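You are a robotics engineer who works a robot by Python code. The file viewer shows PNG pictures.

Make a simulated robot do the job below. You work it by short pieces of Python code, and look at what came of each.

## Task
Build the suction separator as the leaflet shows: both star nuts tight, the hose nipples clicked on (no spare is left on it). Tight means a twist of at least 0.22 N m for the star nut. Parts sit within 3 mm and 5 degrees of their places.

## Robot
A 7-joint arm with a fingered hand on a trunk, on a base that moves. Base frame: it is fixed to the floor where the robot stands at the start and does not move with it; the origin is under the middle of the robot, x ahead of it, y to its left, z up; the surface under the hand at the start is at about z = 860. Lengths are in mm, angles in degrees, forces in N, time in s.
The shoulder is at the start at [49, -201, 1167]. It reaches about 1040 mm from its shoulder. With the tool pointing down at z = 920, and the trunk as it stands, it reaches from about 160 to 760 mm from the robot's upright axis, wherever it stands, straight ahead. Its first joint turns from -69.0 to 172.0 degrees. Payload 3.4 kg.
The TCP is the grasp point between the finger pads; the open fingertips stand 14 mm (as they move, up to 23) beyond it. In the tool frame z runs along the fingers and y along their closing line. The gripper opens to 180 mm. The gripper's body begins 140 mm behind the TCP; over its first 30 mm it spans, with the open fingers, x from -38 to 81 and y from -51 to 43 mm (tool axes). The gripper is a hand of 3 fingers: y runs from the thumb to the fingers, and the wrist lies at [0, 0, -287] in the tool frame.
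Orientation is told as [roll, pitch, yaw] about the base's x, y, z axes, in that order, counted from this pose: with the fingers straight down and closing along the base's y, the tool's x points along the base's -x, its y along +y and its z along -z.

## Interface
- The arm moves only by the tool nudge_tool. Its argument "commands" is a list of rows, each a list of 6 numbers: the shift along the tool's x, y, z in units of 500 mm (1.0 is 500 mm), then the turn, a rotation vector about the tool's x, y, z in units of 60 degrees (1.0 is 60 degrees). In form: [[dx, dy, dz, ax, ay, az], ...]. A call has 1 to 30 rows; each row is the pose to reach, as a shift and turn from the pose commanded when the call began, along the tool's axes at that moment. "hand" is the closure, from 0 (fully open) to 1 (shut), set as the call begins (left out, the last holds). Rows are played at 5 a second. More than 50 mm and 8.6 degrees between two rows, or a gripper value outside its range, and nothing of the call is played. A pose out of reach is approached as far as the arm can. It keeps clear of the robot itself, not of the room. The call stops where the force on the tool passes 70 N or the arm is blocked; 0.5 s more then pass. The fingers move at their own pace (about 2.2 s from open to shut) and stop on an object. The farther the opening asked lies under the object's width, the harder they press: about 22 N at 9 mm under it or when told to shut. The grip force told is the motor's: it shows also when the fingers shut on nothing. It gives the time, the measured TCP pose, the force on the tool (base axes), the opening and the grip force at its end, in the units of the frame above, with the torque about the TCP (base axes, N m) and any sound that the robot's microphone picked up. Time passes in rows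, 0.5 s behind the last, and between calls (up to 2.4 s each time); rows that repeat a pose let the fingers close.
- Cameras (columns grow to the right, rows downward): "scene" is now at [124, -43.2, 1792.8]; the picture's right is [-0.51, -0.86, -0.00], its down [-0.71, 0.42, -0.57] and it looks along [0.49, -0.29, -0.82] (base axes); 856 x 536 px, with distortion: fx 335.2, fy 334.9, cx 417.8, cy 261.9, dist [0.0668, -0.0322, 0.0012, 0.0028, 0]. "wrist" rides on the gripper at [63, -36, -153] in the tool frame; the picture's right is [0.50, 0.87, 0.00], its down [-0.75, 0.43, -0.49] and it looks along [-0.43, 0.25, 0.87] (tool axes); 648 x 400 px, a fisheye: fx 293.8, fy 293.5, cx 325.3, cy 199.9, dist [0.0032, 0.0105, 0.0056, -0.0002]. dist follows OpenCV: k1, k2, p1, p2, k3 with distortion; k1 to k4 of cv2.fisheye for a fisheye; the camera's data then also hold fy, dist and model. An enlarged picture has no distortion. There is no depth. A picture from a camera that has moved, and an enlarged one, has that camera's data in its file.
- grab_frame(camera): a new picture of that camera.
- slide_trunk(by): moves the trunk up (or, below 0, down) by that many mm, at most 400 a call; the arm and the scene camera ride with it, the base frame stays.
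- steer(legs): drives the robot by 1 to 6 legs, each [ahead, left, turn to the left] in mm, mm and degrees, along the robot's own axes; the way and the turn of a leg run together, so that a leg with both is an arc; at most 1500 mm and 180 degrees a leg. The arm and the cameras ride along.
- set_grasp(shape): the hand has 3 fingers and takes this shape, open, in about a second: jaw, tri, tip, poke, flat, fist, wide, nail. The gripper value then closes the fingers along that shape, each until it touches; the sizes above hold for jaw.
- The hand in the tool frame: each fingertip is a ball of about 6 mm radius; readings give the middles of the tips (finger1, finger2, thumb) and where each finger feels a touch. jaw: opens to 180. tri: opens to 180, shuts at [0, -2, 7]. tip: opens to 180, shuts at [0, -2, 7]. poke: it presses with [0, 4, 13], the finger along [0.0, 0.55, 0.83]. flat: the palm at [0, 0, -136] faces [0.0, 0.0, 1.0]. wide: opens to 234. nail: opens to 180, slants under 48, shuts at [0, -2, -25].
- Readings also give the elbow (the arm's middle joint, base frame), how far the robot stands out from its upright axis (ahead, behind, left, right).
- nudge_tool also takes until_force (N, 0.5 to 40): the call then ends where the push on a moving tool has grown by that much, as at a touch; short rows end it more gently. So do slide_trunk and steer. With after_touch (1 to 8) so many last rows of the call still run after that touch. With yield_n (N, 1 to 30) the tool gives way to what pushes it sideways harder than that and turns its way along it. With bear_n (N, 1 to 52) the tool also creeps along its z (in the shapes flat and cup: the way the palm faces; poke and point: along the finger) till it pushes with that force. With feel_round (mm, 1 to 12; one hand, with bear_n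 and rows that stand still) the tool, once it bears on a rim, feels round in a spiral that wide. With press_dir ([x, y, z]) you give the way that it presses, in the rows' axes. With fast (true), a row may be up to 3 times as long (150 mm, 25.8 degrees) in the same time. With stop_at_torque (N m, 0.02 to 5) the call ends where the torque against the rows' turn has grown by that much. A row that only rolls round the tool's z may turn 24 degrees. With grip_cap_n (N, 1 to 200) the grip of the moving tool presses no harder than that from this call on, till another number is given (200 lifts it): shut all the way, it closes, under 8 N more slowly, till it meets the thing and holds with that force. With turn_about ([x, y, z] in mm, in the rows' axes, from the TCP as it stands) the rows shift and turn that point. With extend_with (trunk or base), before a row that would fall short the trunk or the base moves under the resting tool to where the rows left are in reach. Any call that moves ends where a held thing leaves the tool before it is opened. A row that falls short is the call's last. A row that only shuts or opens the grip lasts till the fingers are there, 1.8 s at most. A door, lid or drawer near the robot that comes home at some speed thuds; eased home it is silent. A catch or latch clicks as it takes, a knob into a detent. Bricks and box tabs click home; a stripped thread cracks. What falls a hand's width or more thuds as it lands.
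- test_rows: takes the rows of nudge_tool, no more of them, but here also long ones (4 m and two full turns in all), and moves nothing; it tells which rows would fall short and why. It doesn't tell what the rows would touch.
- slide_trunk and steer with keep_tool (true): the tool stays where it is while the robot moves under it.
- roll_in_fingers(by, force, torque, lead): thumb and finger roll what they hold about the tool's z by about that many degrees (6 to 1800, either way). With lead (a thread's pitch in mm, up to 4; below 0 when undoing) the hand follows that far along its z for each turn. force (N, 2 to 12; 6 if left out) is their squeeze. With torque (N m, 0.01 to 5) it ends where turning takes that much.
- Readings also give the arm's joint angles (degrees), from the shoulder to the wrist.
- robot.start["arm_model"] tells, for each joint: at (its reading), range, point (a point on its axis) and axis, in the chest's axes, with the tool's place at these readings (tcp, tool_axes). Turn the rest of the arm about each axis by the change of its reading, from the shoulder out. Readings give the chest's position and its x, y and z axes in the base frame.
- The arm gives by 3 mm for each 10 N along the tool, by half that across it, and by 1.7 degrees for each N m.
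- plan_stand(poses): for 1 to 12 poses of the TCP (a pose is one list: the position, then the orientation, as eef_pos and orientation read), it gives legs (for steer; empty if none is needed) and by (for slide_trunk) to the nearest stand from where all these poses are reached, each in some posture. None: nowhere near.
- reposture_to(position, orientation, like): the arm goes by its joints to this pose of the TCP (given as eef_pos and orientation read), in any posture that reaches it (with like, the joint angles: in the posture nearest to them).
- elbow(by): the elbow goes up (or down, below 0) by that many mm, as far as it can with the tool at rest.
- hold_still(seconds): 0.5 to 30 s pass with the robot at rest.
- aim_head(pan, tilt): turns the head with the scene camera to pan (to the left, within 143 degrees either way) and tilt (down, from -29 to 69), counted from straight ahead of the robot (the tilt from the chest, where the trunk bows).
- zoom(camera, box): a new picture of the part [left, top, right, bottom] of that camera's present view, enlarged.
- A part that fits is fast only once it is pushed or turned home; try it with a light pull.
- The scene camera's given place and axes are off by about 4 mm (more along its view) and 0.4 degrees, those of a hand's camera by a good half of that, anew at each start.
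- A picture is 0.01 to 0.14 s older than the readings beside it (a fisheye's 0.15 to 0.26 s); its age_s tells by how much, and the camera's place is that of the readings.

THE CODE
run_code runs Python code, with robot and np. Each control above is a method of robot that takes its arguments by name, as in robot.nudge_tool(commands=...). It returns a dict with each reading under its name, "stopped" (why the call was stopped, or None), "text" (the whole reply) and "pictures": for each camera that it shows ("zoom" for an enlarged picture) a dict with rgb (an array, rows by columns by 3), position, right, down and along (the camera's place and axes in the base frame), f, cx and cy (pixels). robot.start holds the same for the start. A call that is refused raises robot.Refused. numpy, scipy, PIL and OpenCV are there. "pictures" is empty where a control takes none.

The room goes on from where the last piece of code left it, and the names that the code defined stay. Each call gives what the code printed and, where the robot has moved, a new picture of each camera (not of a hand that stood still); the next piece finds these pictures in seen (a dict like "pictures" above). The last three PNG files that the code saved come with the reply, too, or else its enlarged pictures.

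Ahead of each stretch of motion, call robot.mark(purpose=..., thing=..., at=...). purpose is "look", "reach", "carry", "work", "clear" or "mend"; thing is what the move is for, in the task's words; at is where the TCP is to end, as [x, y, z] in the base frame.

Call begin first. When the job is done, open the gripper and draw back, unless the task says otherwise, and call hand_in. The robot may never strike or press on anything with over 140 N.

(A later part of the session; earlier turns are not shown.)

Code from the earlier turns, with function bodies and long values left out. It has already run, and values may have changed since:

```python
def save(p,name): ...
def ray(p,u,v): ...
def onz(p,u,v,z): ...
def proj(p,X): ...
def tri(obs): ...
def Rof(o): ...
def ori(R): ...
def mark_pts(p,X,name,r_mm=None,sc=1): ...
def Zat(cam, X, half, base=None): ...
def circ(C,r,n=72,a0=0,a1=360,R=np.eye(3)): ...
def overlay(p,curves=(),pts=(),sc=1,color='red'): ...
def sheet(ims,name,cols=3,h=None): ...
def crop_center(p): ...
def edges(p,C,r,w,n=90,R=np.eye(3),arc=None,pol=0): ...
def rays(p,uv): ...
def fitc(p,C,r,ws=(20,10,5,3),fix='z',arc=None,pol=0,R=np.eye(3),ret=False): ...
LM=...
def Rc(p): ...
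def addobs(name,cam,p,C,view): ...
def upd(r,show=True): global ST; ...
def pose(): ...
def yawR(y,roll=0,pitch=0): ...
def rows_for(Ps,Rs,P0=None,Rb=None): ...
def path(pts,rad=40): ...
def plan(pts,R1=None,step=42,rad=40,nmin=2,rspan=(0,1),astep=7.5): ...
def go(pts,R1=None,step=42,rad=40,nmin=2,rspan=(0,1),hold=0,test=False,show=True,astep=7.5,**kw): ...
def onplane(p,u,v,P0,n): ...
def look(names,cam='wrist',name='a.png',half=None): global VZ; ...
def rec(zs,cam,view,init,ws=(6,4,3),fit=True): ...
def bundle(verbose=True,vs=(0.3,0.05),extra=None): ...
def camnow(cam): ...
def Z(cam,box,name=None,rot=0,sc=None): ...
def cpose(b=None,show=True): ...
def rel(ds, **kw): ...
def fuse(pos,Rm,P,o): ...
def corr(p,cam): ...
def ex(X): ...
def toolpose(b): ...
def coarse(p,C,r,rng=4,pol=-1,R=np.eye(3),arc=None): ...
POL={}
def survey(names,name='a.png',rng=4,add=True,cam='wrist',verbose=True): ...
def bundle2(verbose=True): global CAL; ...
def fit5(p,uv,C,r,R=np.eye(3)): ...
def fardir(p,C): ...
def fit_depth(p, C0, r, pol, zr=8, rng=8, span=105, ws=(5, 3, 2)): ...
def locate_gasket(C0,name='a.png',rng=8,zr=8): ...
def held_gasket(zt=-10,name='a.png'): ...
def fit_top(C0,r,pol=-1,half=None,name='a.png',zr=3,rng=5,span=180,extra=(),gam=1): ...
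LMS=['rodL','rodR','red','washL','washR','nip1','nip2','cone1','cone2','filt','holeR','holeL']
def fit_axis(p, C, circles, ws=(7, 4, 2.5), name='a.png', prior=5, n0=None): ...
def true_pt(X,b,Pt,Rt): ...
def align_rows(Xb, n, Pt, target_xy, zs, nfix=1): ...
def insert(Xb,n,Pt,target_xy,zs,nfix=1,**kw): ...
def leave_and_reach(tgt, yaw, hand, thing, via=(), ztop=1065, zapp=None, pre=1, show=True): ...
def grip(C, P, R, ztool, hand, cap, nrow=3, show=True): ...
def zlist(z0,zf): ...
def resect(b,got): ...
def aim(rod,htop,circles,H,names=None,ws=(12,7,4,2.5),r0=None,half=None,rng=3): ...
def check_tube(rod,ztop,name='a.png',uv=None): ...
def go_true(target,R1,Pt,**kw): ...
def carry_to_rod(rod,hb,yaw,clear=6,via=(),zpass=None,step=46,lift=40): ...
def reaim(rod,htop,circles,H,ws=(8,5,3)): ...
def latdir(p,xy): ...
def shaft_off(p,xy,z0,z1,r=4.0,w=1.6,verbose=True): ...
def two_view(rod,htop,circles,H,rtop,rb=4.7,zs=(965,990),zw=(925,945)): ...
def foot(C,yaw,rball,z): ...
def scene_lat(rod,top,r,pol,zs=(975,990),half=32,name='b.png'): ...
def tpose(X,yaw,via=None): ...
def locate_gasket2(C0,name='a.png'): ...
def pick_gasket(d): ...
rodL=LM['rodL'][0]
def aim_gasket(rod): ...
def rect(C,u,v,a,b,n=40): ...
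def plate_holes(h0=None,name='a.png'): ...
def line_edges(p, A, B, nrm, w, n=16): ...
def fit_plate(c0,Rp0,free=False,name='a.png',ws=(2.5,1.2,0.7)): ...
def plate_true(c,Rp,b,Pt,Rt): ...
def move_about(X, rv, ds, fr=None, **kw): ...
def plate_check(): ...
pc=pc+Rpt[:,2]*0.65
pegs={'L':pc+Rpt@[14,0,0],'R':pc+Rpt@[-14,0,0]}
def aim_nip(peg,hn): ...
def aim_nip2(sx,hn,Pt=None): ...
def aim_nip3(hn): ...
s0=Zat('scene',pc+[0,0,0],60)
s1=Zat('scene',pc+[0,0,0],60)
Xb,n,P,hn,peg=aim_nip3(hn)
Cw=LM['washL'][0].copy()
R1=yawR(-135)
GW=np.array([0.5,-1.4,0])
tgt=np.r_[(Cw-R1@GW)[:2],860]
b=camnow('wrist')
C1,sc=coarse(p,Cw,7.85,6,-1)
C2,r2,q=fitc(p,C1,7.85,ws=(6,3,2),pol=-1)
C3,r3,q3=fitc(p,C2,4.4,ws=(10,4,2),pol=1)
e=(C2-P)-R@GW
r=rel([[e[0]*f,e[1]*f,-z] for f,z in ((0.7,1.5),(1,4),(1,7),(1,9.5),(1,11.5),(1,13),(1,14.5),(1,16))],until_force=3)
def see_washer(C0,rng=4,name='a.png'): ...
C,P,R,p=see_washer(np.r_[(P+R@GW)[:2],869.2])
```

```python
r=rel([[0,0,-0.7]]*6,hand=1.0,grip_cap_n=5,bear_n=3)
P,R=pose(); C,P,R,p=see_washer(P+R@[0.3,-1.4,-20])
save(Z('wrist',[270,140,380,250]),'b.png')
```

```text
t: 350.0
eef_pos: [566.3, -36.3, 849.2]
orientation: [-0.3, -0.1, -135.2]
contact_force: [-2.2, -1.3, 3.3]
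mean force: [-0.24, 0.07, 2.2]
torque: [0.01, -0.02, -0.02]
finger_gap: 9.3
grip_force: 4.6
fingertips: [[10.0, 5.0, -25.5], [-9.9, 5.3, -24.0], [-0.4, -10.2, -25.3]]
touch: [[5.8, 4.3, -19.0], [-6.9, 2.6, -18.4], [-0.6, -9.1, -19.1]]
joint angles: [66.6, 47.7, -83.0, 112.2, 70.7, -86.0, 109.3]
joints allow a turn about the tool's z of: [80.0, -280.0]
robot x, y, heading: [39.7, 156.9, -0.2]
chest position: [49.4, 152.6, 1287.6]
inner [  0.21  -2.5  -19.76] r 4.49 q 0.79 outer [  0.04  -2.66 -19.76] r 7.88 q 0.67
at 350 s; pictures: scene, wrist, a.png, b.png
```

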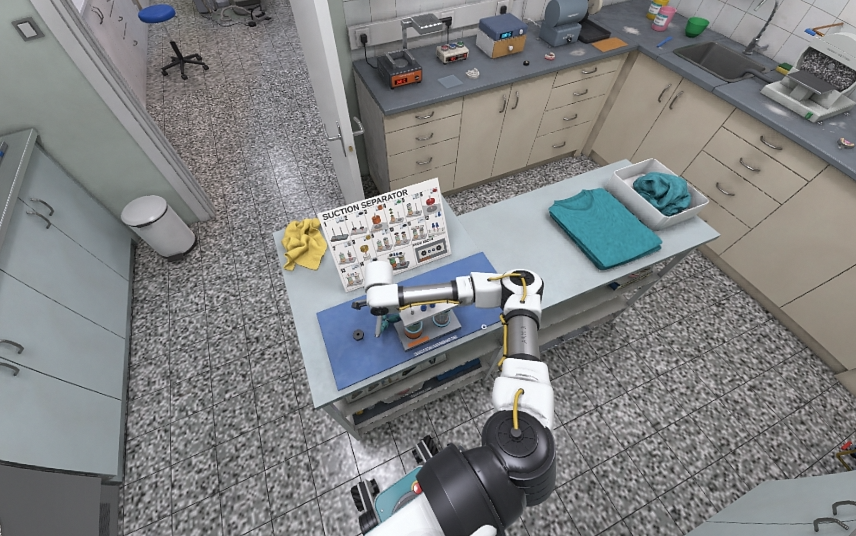

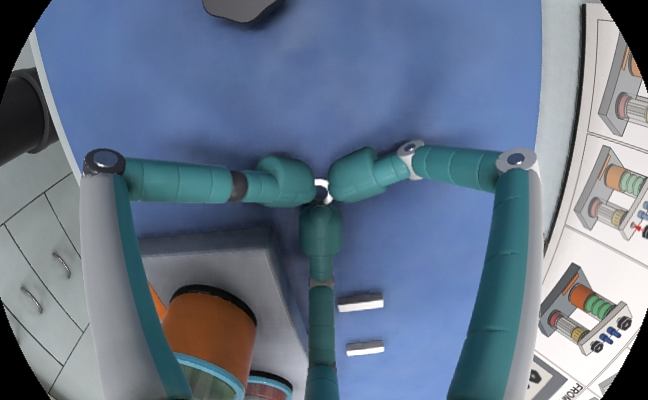

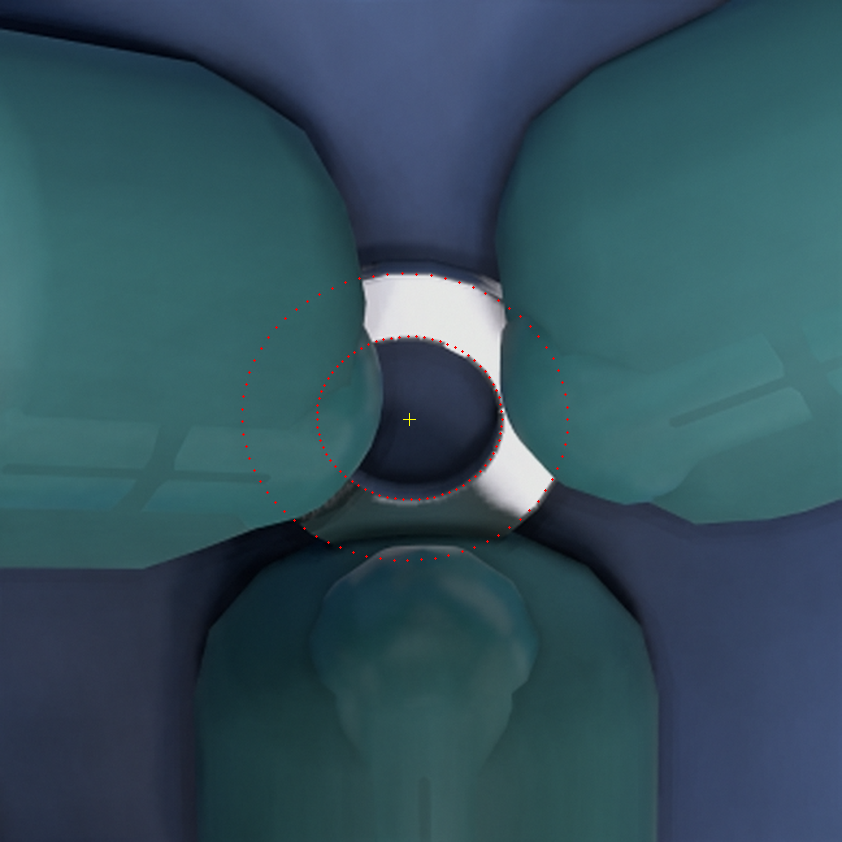

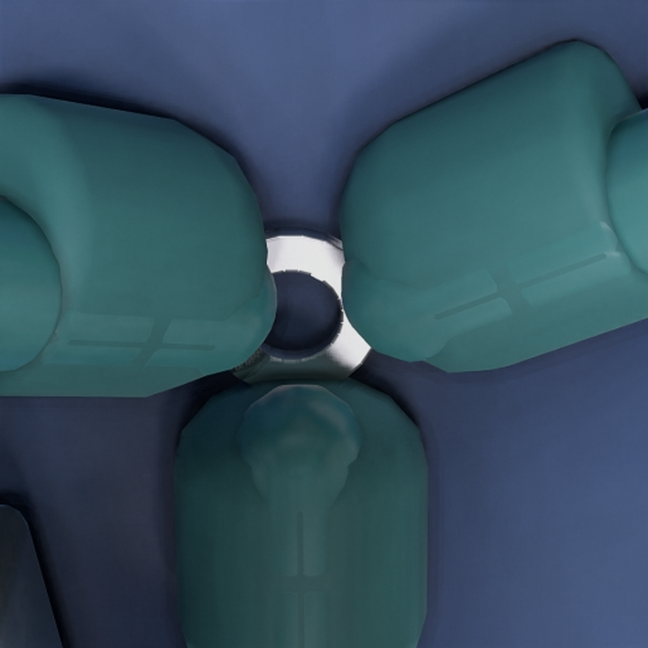

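```python
robot.mark(purpose='carry',thing='washer',at=[481.4,-91.1,1003])
r=rel([[0,0,z] for z in (3,8,16,24,32,32)])
P,R=pose(); C,P,R,p=see_washer(P+R@[0.3,-2,-20])
save(Z('wrist',[270,140,380,250]),'b.png')
```

```text
t: 351.7
eef_pos: [567.8, -37.4, 880.9]
orientation: [-0.3, 0.0, -135.2]
contact_force: [-0.2, -0.3, 0.2]
torque: [0.04, 0.01, 0.02]
finger_gap: 8.7
grip_force: 5.3
fingertips: [[10.0, 5.0, -25.5], [-9.2, 6.5, -24.4], [-0.1, -9.9, -24.7]]
touch: [[6.1, 4.2, -19.5], [-6.5, 1.8, -19.2], [-0.5, -9.2, -19.5]]
joint angles: [68.7, 48.3, -81.1, 114.1, 73.3, -88.9, 109.8]
joints allow a turn about the tool's z of: [60.0, -280.0]
robot x, y, heading: [39.7, 156.9, -0.2]
chest position: [49.9, 152.4, 1287.5]
inner [  0.62  -2.61 -20.06] r 4.59 q 0.87 outer [  0.69  -2.69 -20.06] r 7.88 q 0.85
at 352 s; pictures: scene, wrist, a.png, b.png
```

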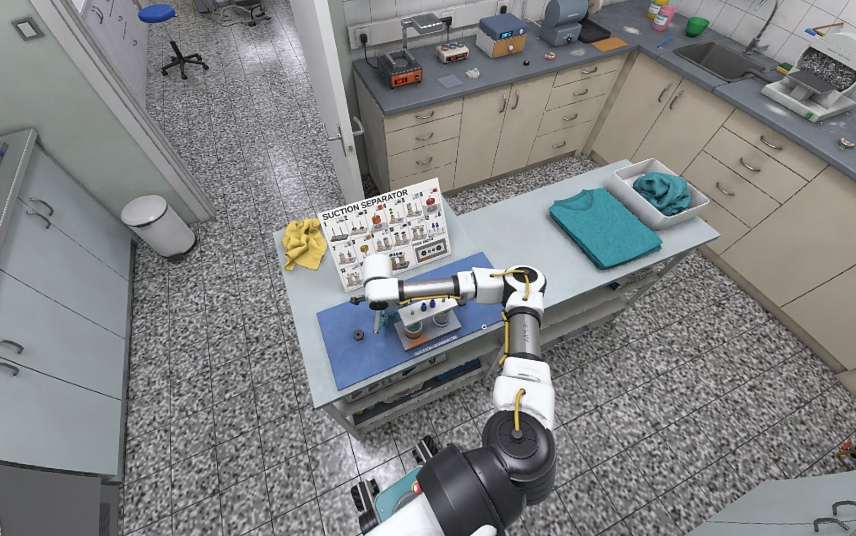

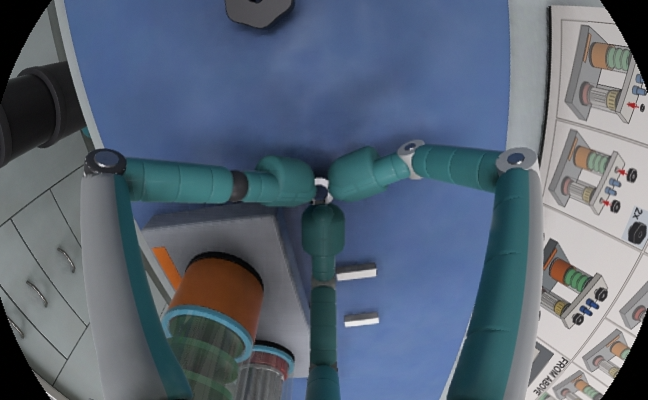

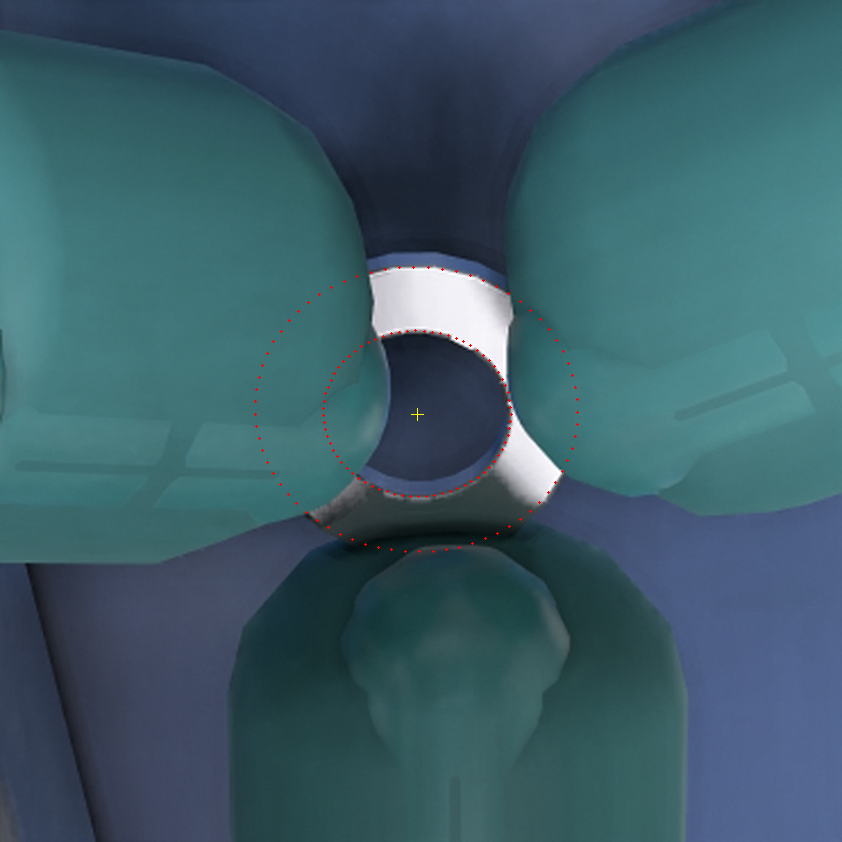

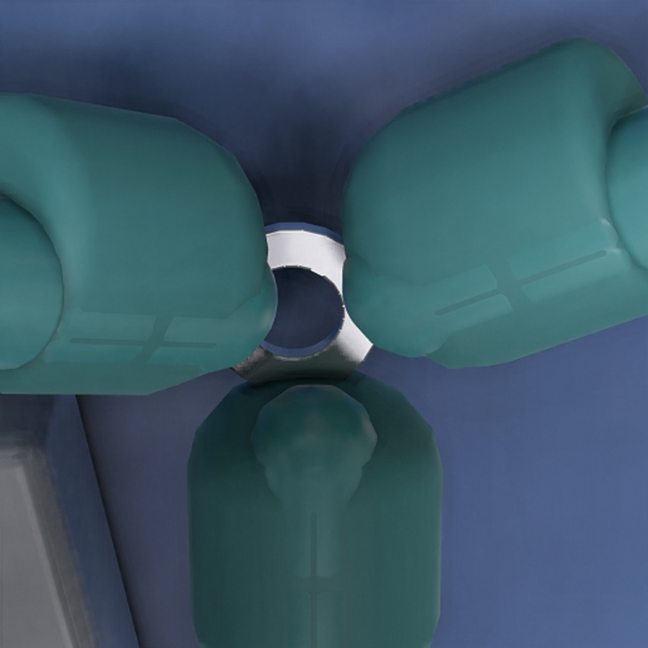

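```python
hw=np.array([0.65,-2.65,-20.06]); R1=yawR(-67)
tgt=rodL+[0,0,3.5+1.6]-R1@hw
P,R=pose()
r=go([[P[0],P[1],1048],[tgt[0],tgt[1],1052],tgt],R1,step=36,rad=28,rspan=(0.42,0.9),hold=2)
LM['nipL']=(pegs['L']+[0.5,0,30],4.0); LM['nipR']=(pegs['R']+[0.5,0,30],4.0); POL['nipL']=1; POL['nipR']=1
b,got=survey(['rodL','rodR','washR','nipL','nipR'],name='c.png',add=False)
P,R=pose(); C,P,R,p=see_washer(P+R@hw,rng=2)
ps=Zat('scene',rodL,30); save(ps,'b.png')
```

```text
t: 356.7
eef_pos: [482.9, -88.6, 1023.2]
orientation: [0.0, -0.2, -66.9]
contact_force: [-0.1, -0.1, 1.0]
mean force: [-0.23, 0.13, -0.09]
torque: [-0.02, -0.01, 0.01]
finger_gap: 9.0
grip_force: 4.9
fingertips: [[8.9, 5.7, -25.0], [-9.2, 6.5, -24.4], [-0.1, -9.9, -24.7]]
touch: [[5.9, 3.2, -19.4], [-6.5, 2.4, -18.8], [-1.1, -8.8, -17.9]]
joint angles: [77.5, 63.1, -70.8, 133.3, 90.1, -99.7, 45.9]
joints allow a turn about the tool's z of: [120.0, -210.0]
robot x, y, heading: [39.7, 156.9, -0.2]
chest position: [49.4, 151.4, 1289.7]
rodL d [-2.64  3.78] r 2.84/2.97 q 0.71 sc 2.0 REJ
rodR d [-1.18  0.92] r 2.99/2.97 q 1.00 sc 4.8 
washR d [-1.46  1.37] r 8.14/7.85 q 1.00 sc 0.2 REJ
nipL d [-0.43  1.22] r 4.00/4.00 q 1.00 sc 5.0 
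nipR d [-0.49  1.01] r 4.01/4.00 q 1.00 sc 5.0 
inner [  0.31  -3.02 -19.82] r 4.68 q 0.83 outer [  0.45  -2.9  -19.82] r 7.88 q 0.82
at 357 s; pictures: scene, wrist, c.png, a.png, b.png
```

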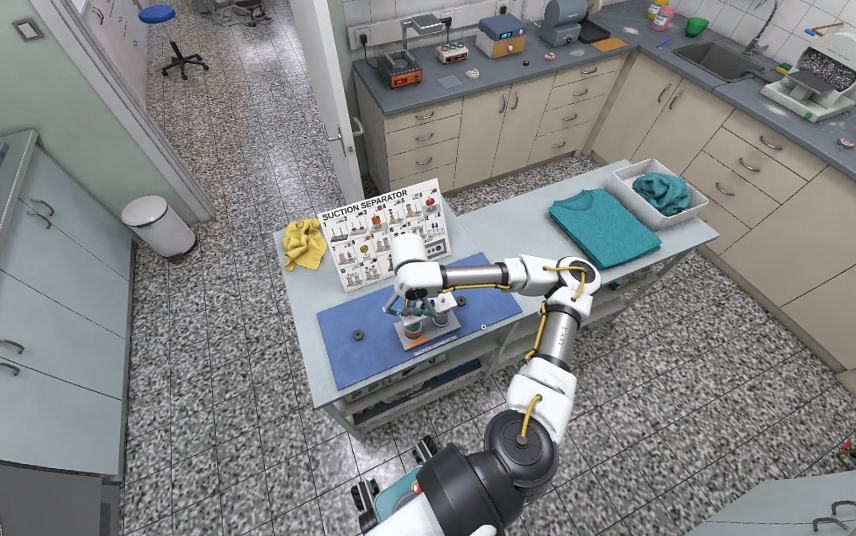

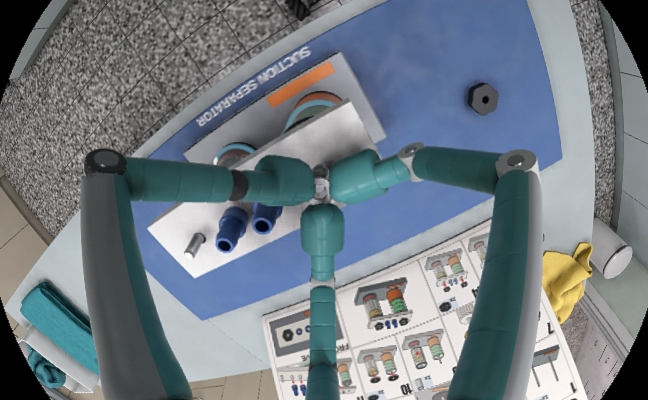

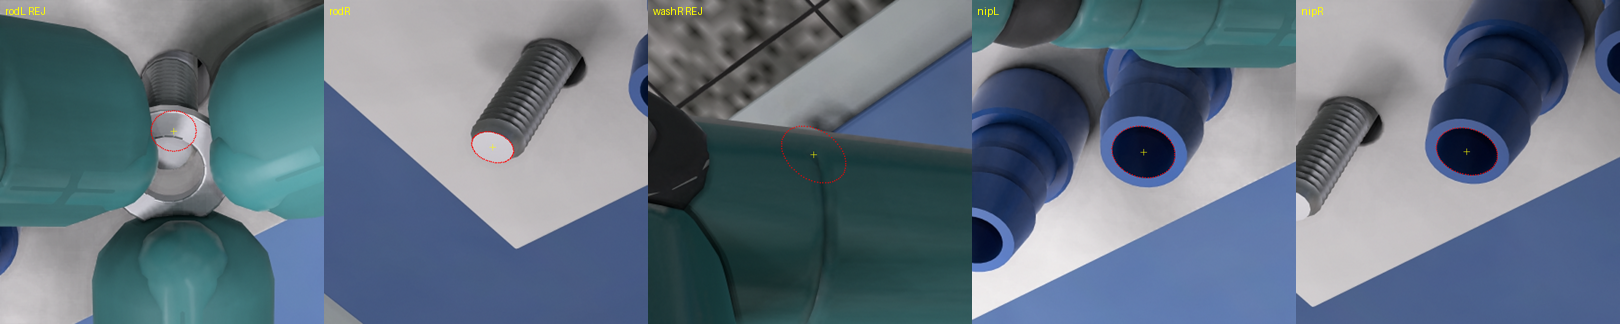

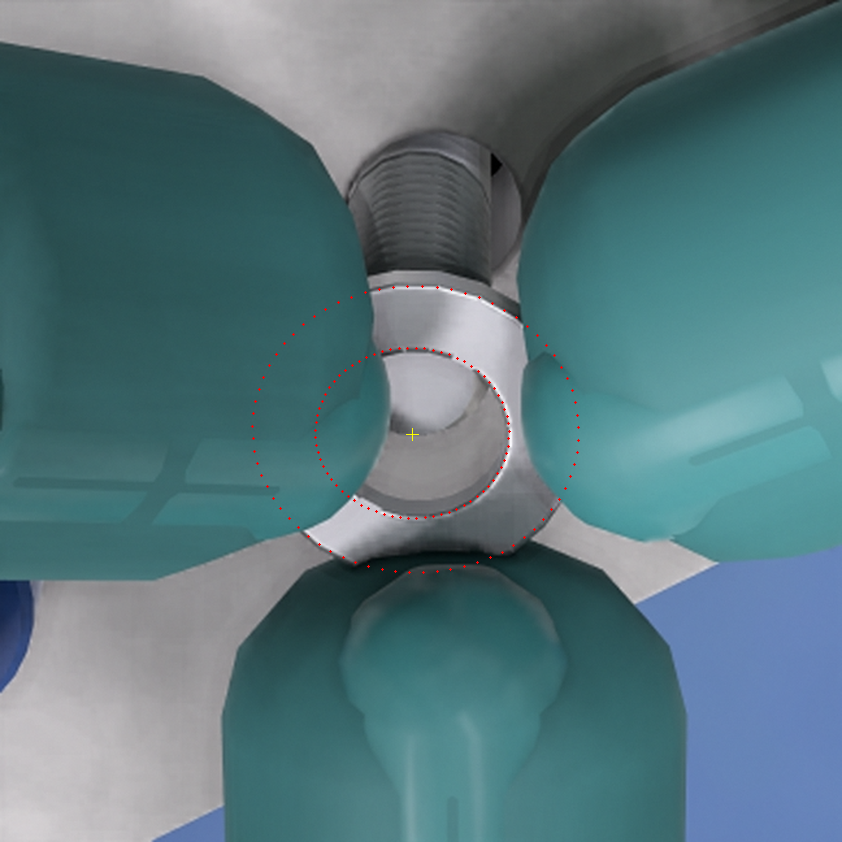

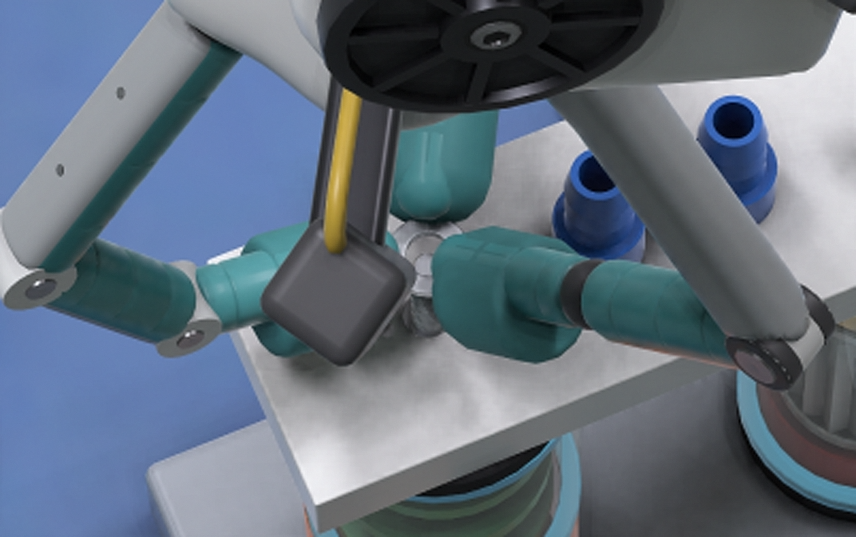

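```python
C0=rodL+[-1.1,1.0,0]; a=fardir(p,C0)
Cr,rr,q=fitc(p,C0,2.97,ws=(8,5,3),pol=-1,arc=(a-20,a+85)); print(Cr-rodL,rr,q)
Cr2,rr2,q2=fitc(p,C0,2.97,ws=(8,5,3),pol=-1,arc=(a-85,a+20)); print(Cr2-rodL,rr2,q2)
Cwz=P+R@np.array([0.42,-2.92,-19.82])
overlay(p,[circ(C0,2.97),circ(C0-[0,0,1],3.95),circ(C0-[0,0,20],4.0),circ(Cwz,4.6)],[C0],sc=1.6).save('a.png')
print('washer-rod',Cwz-C0)
```

```text
[-0.68  1.88  0.  ] 2.438015532874506 0.8888888888888888
[ 0.6 -1.1  0. ] 0.5542303073905281 1.0
washer-rod [0.06 0.7  5.28]
at 357 s; pictures: a.png
```

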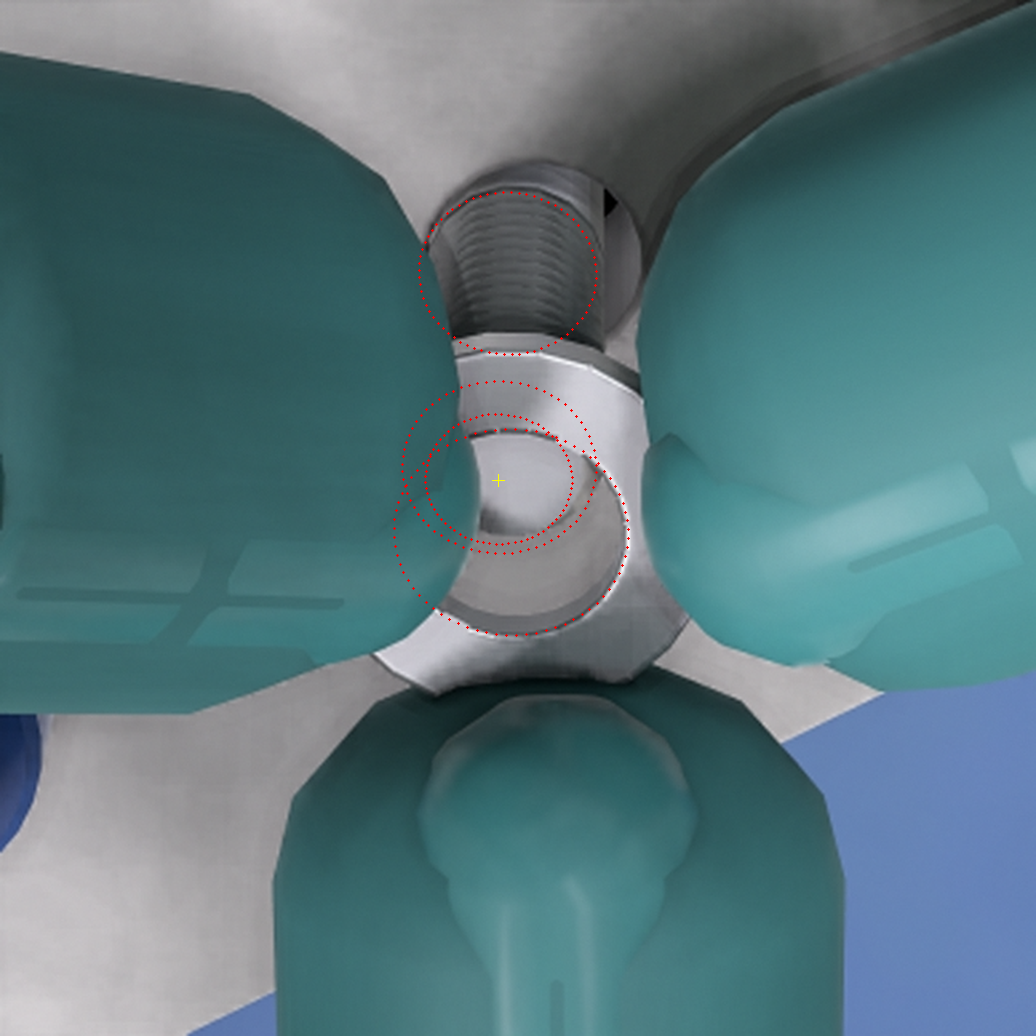

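```python
r=rel([[-0.15,-0.2,-z] for z in (1.5,3,4.5,6,7.5,9,10.5,12)],until_force=2.5)
print(r['stopped'])
P,R=pose(); b=camnow('wrist'); p=Zat('wrist',P+R@hw,16,b); save(p,'a.png')
ps=Zat('scene',rodL,22); save(ps,'b.png')
```

```text
t: 358.7
eef_pos: [483.7, -89.8, 1011.4]
orientation: [0.0, -0.2, -66.9]
contact_force: [-0.2, 1.7, 1.2]
torque: [-0.04, 0.03, 0.0]
finger_gap: 9.1
grip_force: 4.9
fingertips: [[8.9, 5.7, -25.0], [-9.2, 6.5, -24.4], [-0.1, -9.9, -24.7]]
touch: [[6.2, 2.7, -18.9], [-6.9, 2.0, -18.5], [-0.4, -8.9, -20.2]]
joint angles: [76.1, 63.4, -71.5, 133.4, 88.4, -98.6, 45.5]
joints allow a turn about the tool's z of: [120.0, -210.0]
robot x, y, heading: [39.7, 156.9, -0.2]
chest position: [49.3, 151.8, 1289.7]
None
at 359 s; pictures: scene, wrist, a.png, b.png
```

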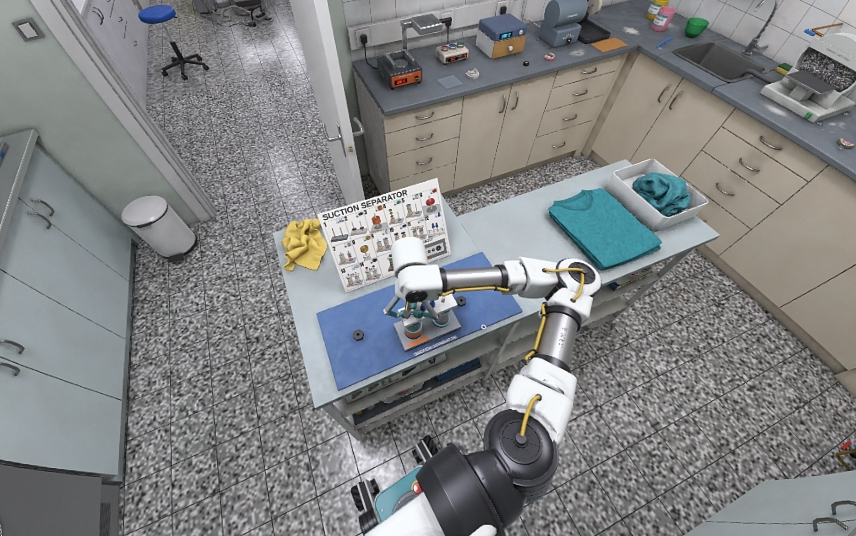

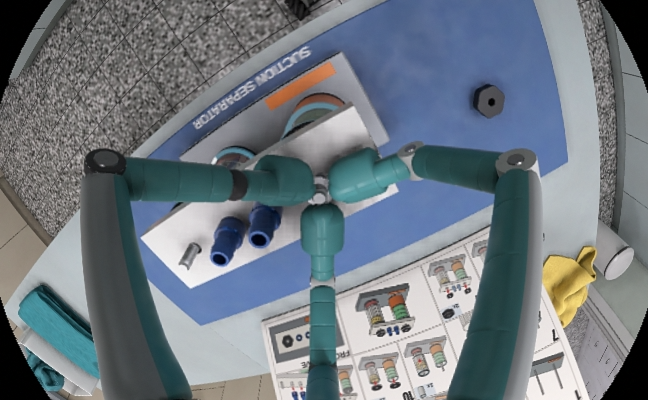

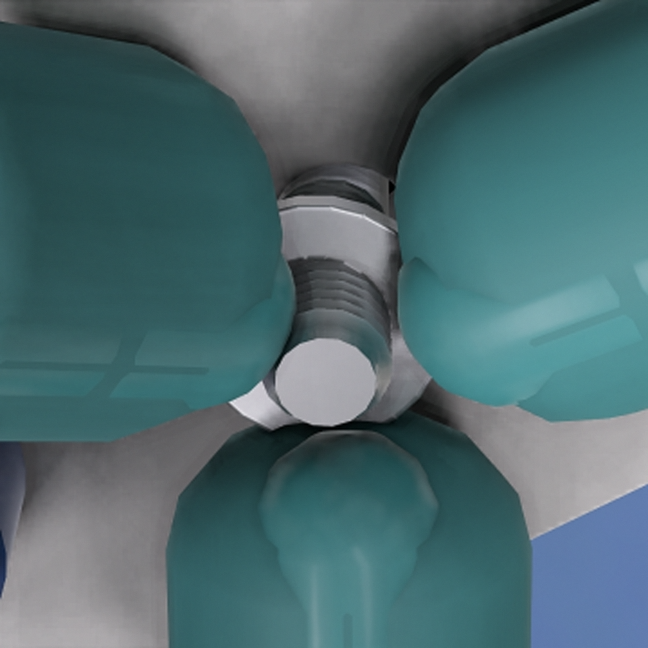

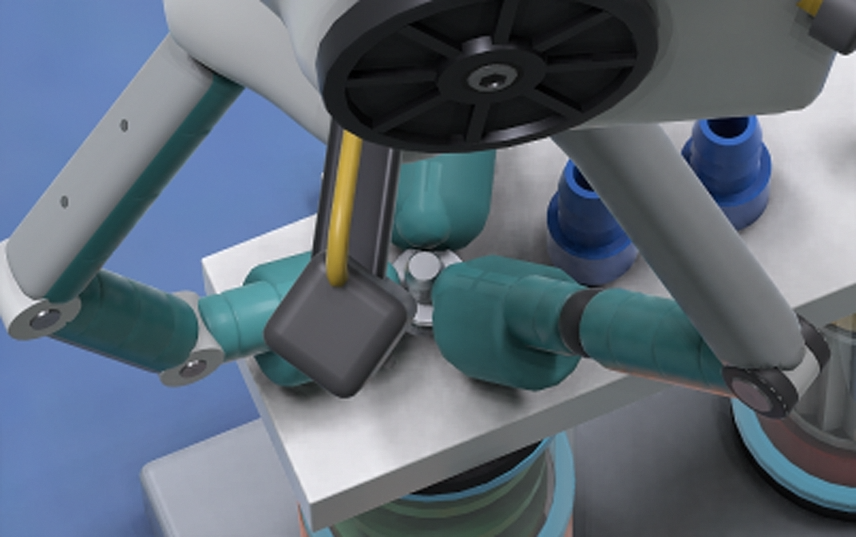

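```python
r=rel([[0,0.6,-z] for z in (3,6,9,11)],until_force=3)
print(r['stopped'])
P,R=pose()
robot.mark(purpose='clear',thing='washer',at=[P[0],P[1],1046])
r=rel([[0,0,z] for z in (0,0,4,25,1046-P[2])],hand=0.855)
ps=Zat('scene',rodL-[0,0,15],22); save(ps,'b.png')
p=Zat('wrist',rodL-[0,0,15],20); save(p,'a.png')
p=Zat('scene',LM['washR'][0],25); save(p,'c.png')
```

```text
t: 360.2
eef_pos: [482.6, -89.6, 1001.2]
orientation: [0.0, -0.2, -67.0]
contact_force: [-0.2, -1.0, 1.4]
torque: [0.0, 0.01, -0.01]
finger_gap: 9.1
grip_force: 4.9
fingertips: [[8.9, 5.7, -25.0], [-9.2, 6.5, -24.4], [-0.1, -9.9, -24.7]]
touch: [[5.8, 2.7, -18.6], [-6.5, 2.4, -19.3], [-1.4, -8.8, -19.1]]
joint angles: [75.0, 63.3, -72.1, 133.5, 86.9, -97.7, 45.6]
joints allow a turn about the tool's z of: [120.0, -210.0]
robot x, y, heading: [39.7, 156.9, -0.2]
chest position: [49.3, 151.4, 1289.7]
None
t: 362.7
eef_pos: [484.8, -88.8, 1044.4]
orientation: [0.1, -0.1, -66.9]
contact_force: [0.2, 0.5, 0.5]
torque: [0.0, -0.02, 0.0]
finger_gap: 26.2
grip_force: 0.0
fingertips: [[17.0, 9.7, -23.9], [-16.3, 9.7, -25.1], [-0.5, -19.6, -25.2]]
joint angles: [79.0, 62.8, -68.7, 133.1, 93.0, -101.7, 46.2]
joints allow a turn about the tool's z of: [120.0, -210.0]
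robot x, y, heading: [39.7, 156.9, -0.2]
chest position: [49.5, 151.4, 1289.6]
at 363 s; pictures: scene, wrist, b.png, a.png, c.png
```

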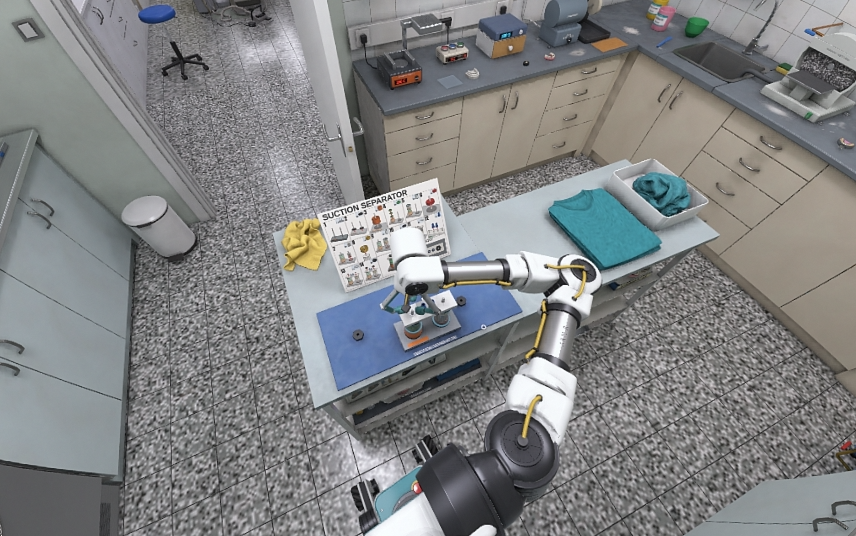

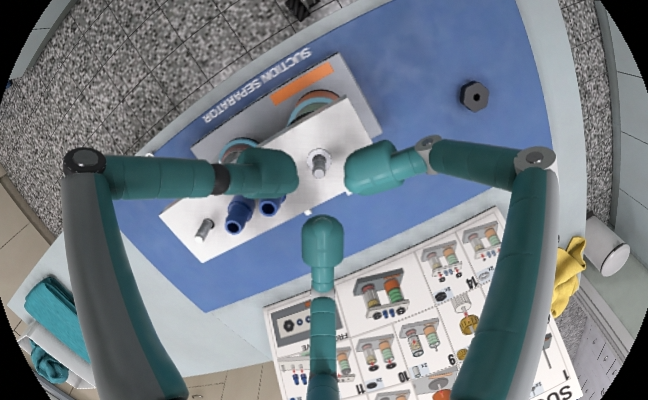

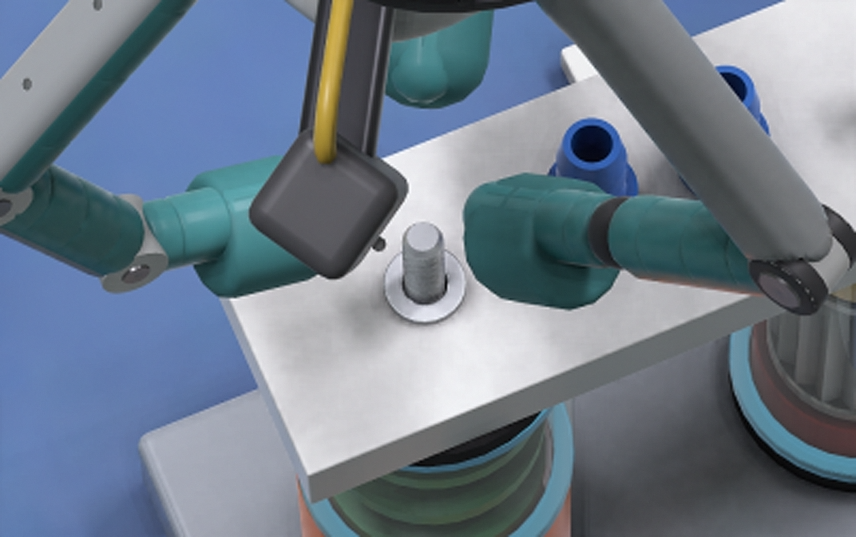

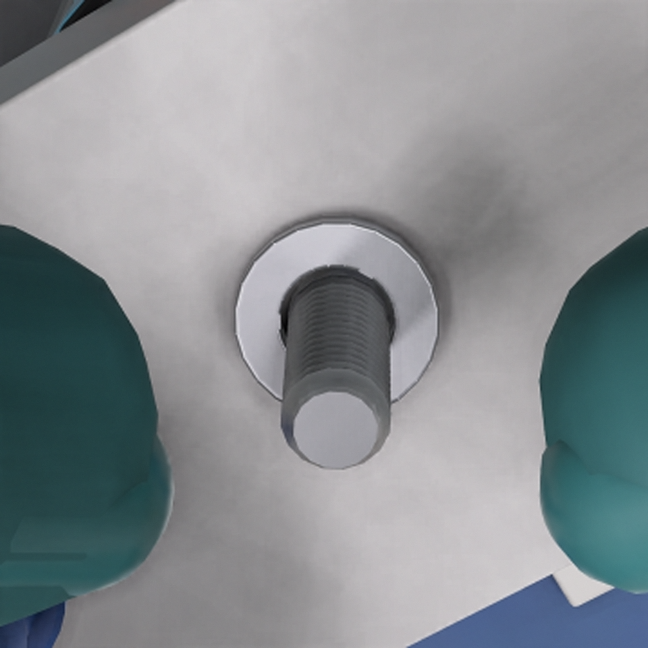

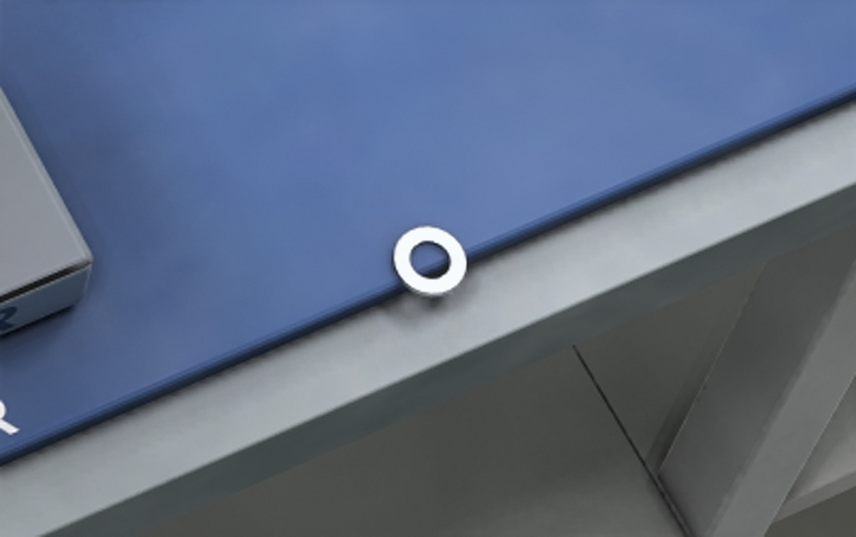

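```python
P,R=toolpose(camnow('wrist'))
ps=Zat('scene',P+[0,0,60],100); w1=Z('wrist',[30,110,150,210]); w2=Z('wrist',[480,110,600,210])
sheet([ps,w1,w2],'a.png',3,h=537)
print(w1['rgb'].shape,ps['rgb'].shape)
print(tpose(np.array([383.6,-304,850]),-97))
```

```text
(648, 648, 3) (537, 856, 3)
every row is in reach
at 363 s; pictures: scene, wrist
```

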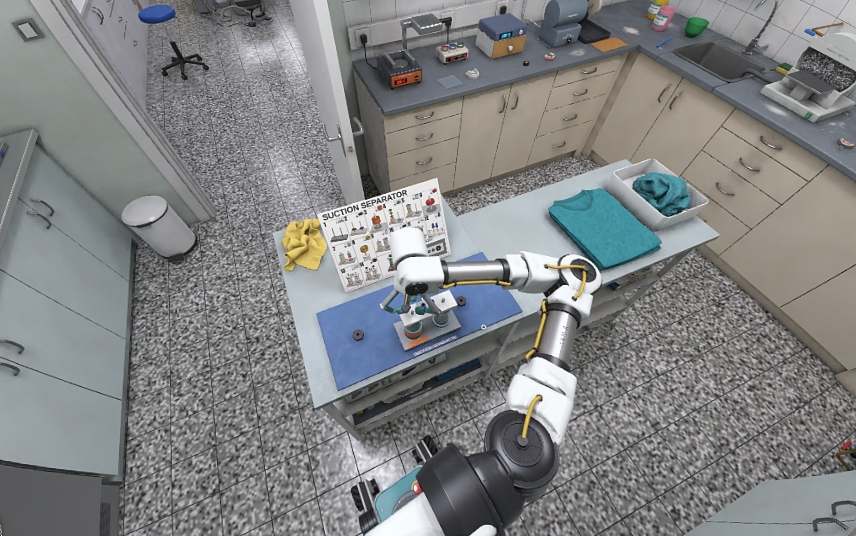

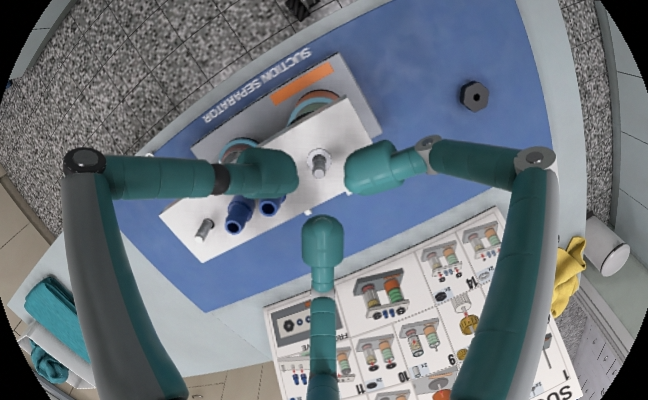

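```python
b=camnow('wrist'); P,R=toolpose(b); d=R.T@ray(b,85.5,159.5); o=R.T@(b['position']-P); X=o+d*(6.7-o[0])/d[0]; print(X)
```

```text
[  6.7  -86.86 -85.25]
at 363 s; pictures: none, as the robot has not moved
```

```python
Cw=np.array([383.6,-304.0,869.0]); R1=yawR(-97); GW2=np.array([0.5,-3.0,0])
tgt=np.r_[(Cw-R1@GW2)[:2],860]
robot.mark(purpose='reach',thing='washer',at=[tgt[0],tgt[1],850])
P,R=pose()
r=go([[tgt[0]-12,tgt[1]-24,1050],[tgt[0]-12,tgt[1]-24,915],[tgt[0],tgt[1],880],tgt],R1,step=42,rad=42,rspan=(0.05,0.5),hold=2)
C,P,R,p=see_washer(Cw,rng=6)
C2,r2,q=fitc(p,C,7.85,ws=(6,3,2),pol=-1); print(C2,r2,q)
save(Z('wrist',[240,110,410,270]),'b.png')
```

```text
t: 365.7
eef_pos: [385.5, -307.0, 860.3]
orientation: [0.0, -0.3, -96.7]
contact_force: [-0.7, -0.5, -0.4]
mean force: [0.17, 0.18, -0.31]
torque: [0.01, 0.01, 0.01]
finger_gap: 26.2
grip_force: 0.0
fingertips: [[17.0, 9.7, -23.9], [-16.3, 9.7, -25.1], [-0.5, -19.6, -25.2]]
joint angles: [61.2, 94.2, -87.1, 130.2, 73.1, -68.8, 46.0]
joints allow a turn about the tool's z of: [120.0, -210.0]
robot x, y, heading: [39.7, 156.9, -0.2]
chest position: [48.9, 150.3, 1288.1]
inner [ 4.87 -3.79 -8.58] r 4.54 q 0.89 outer [ 4.83 -3.79 -8.58] r 7.80 q 0.88
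[ 382.51 -302.13  869.  ] 7.796417865338594 0.8777777777777778
at 366 s; pictures: scene, wrist, a.png, b.png
```

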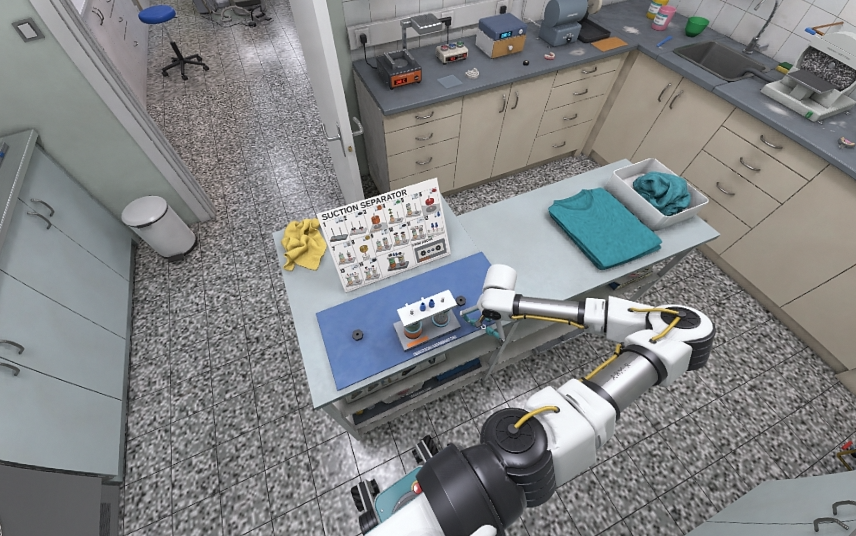

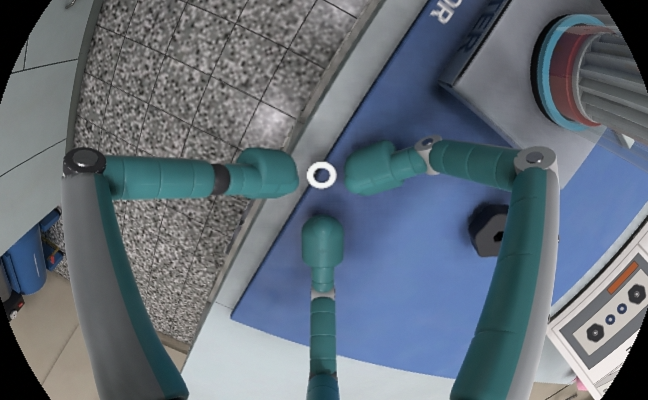

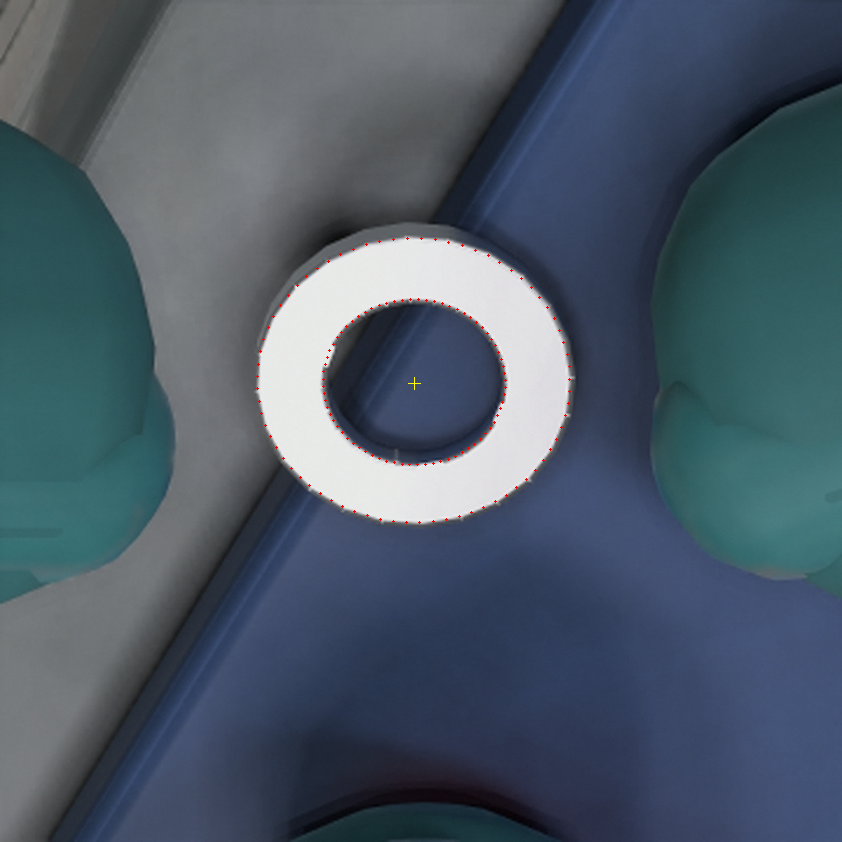

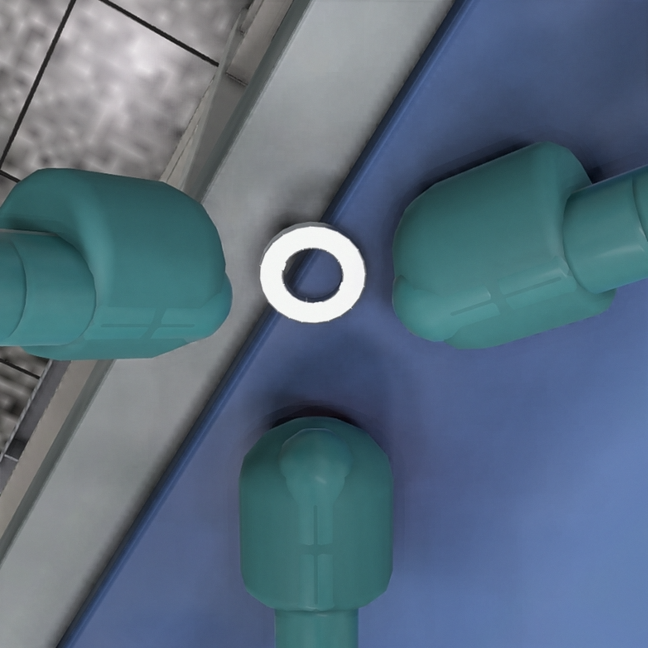

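```python
LMS.remove('washR')
e=R@(np.array([4.6,-3.65,0])-GW2)
r=rel([[e[0]*f,e[1]*f,-z] for f,z in ((0.7,1.5),(1,4),(1,6.5),(1,8.5),(1,10),(1,11.2),(1,12.4),(1,13.6),(1,14.8),(1,16))],until_force=3)
print(r['stopped'])
P,R=pose(); C,P,R,p=see_washer(P+R@[0.5,-3,-19])
```

```text
t: 368.0
eef_pos: [386.2, -302.2, 850.2]
orientation: [0.1, -0.3, -96.7]
contact_force: [0.2, 0.2, 1.7]
torque: [0.03, -0.02, 0.03]
finger_gap: 26.3
grip_force: 0.1
fingertips: [[16.9, 9.8, -24.4], [-16.3, 9.7, -25.1], [-0.5, -19.6, -25.2]]
touch: [[15.5, 7.8, -19.8], [-14.1, 8.1, -18.1], -]
joint angles: [60.1, 93.3, -87.7, 130.0, 71.6, -67.6, 47.1]
joints allow a turn about the tool's z of: [120.0, -210.0]
robot x, y, heading: [39.7, 156.9, -0.2]
chest position: [48.7, 150.6, 1288.1]
stopped in row 9: the force on the tool changed by as much as was asked; the commanded pose now lies on the row's line, as far along as the tool got
stopped in row 9: the force on the tool changed by as much as was asked; the commanded pose now lies on the row's line, as far along as the tool got
inner [ -0.3   -3.08 -19.02] r 4.58 q 0.88 outer [ -0.34  -3.09 -19.02] r 7.83 q 0.82
at 369 s; pictures: scene, wrist, a.png
```

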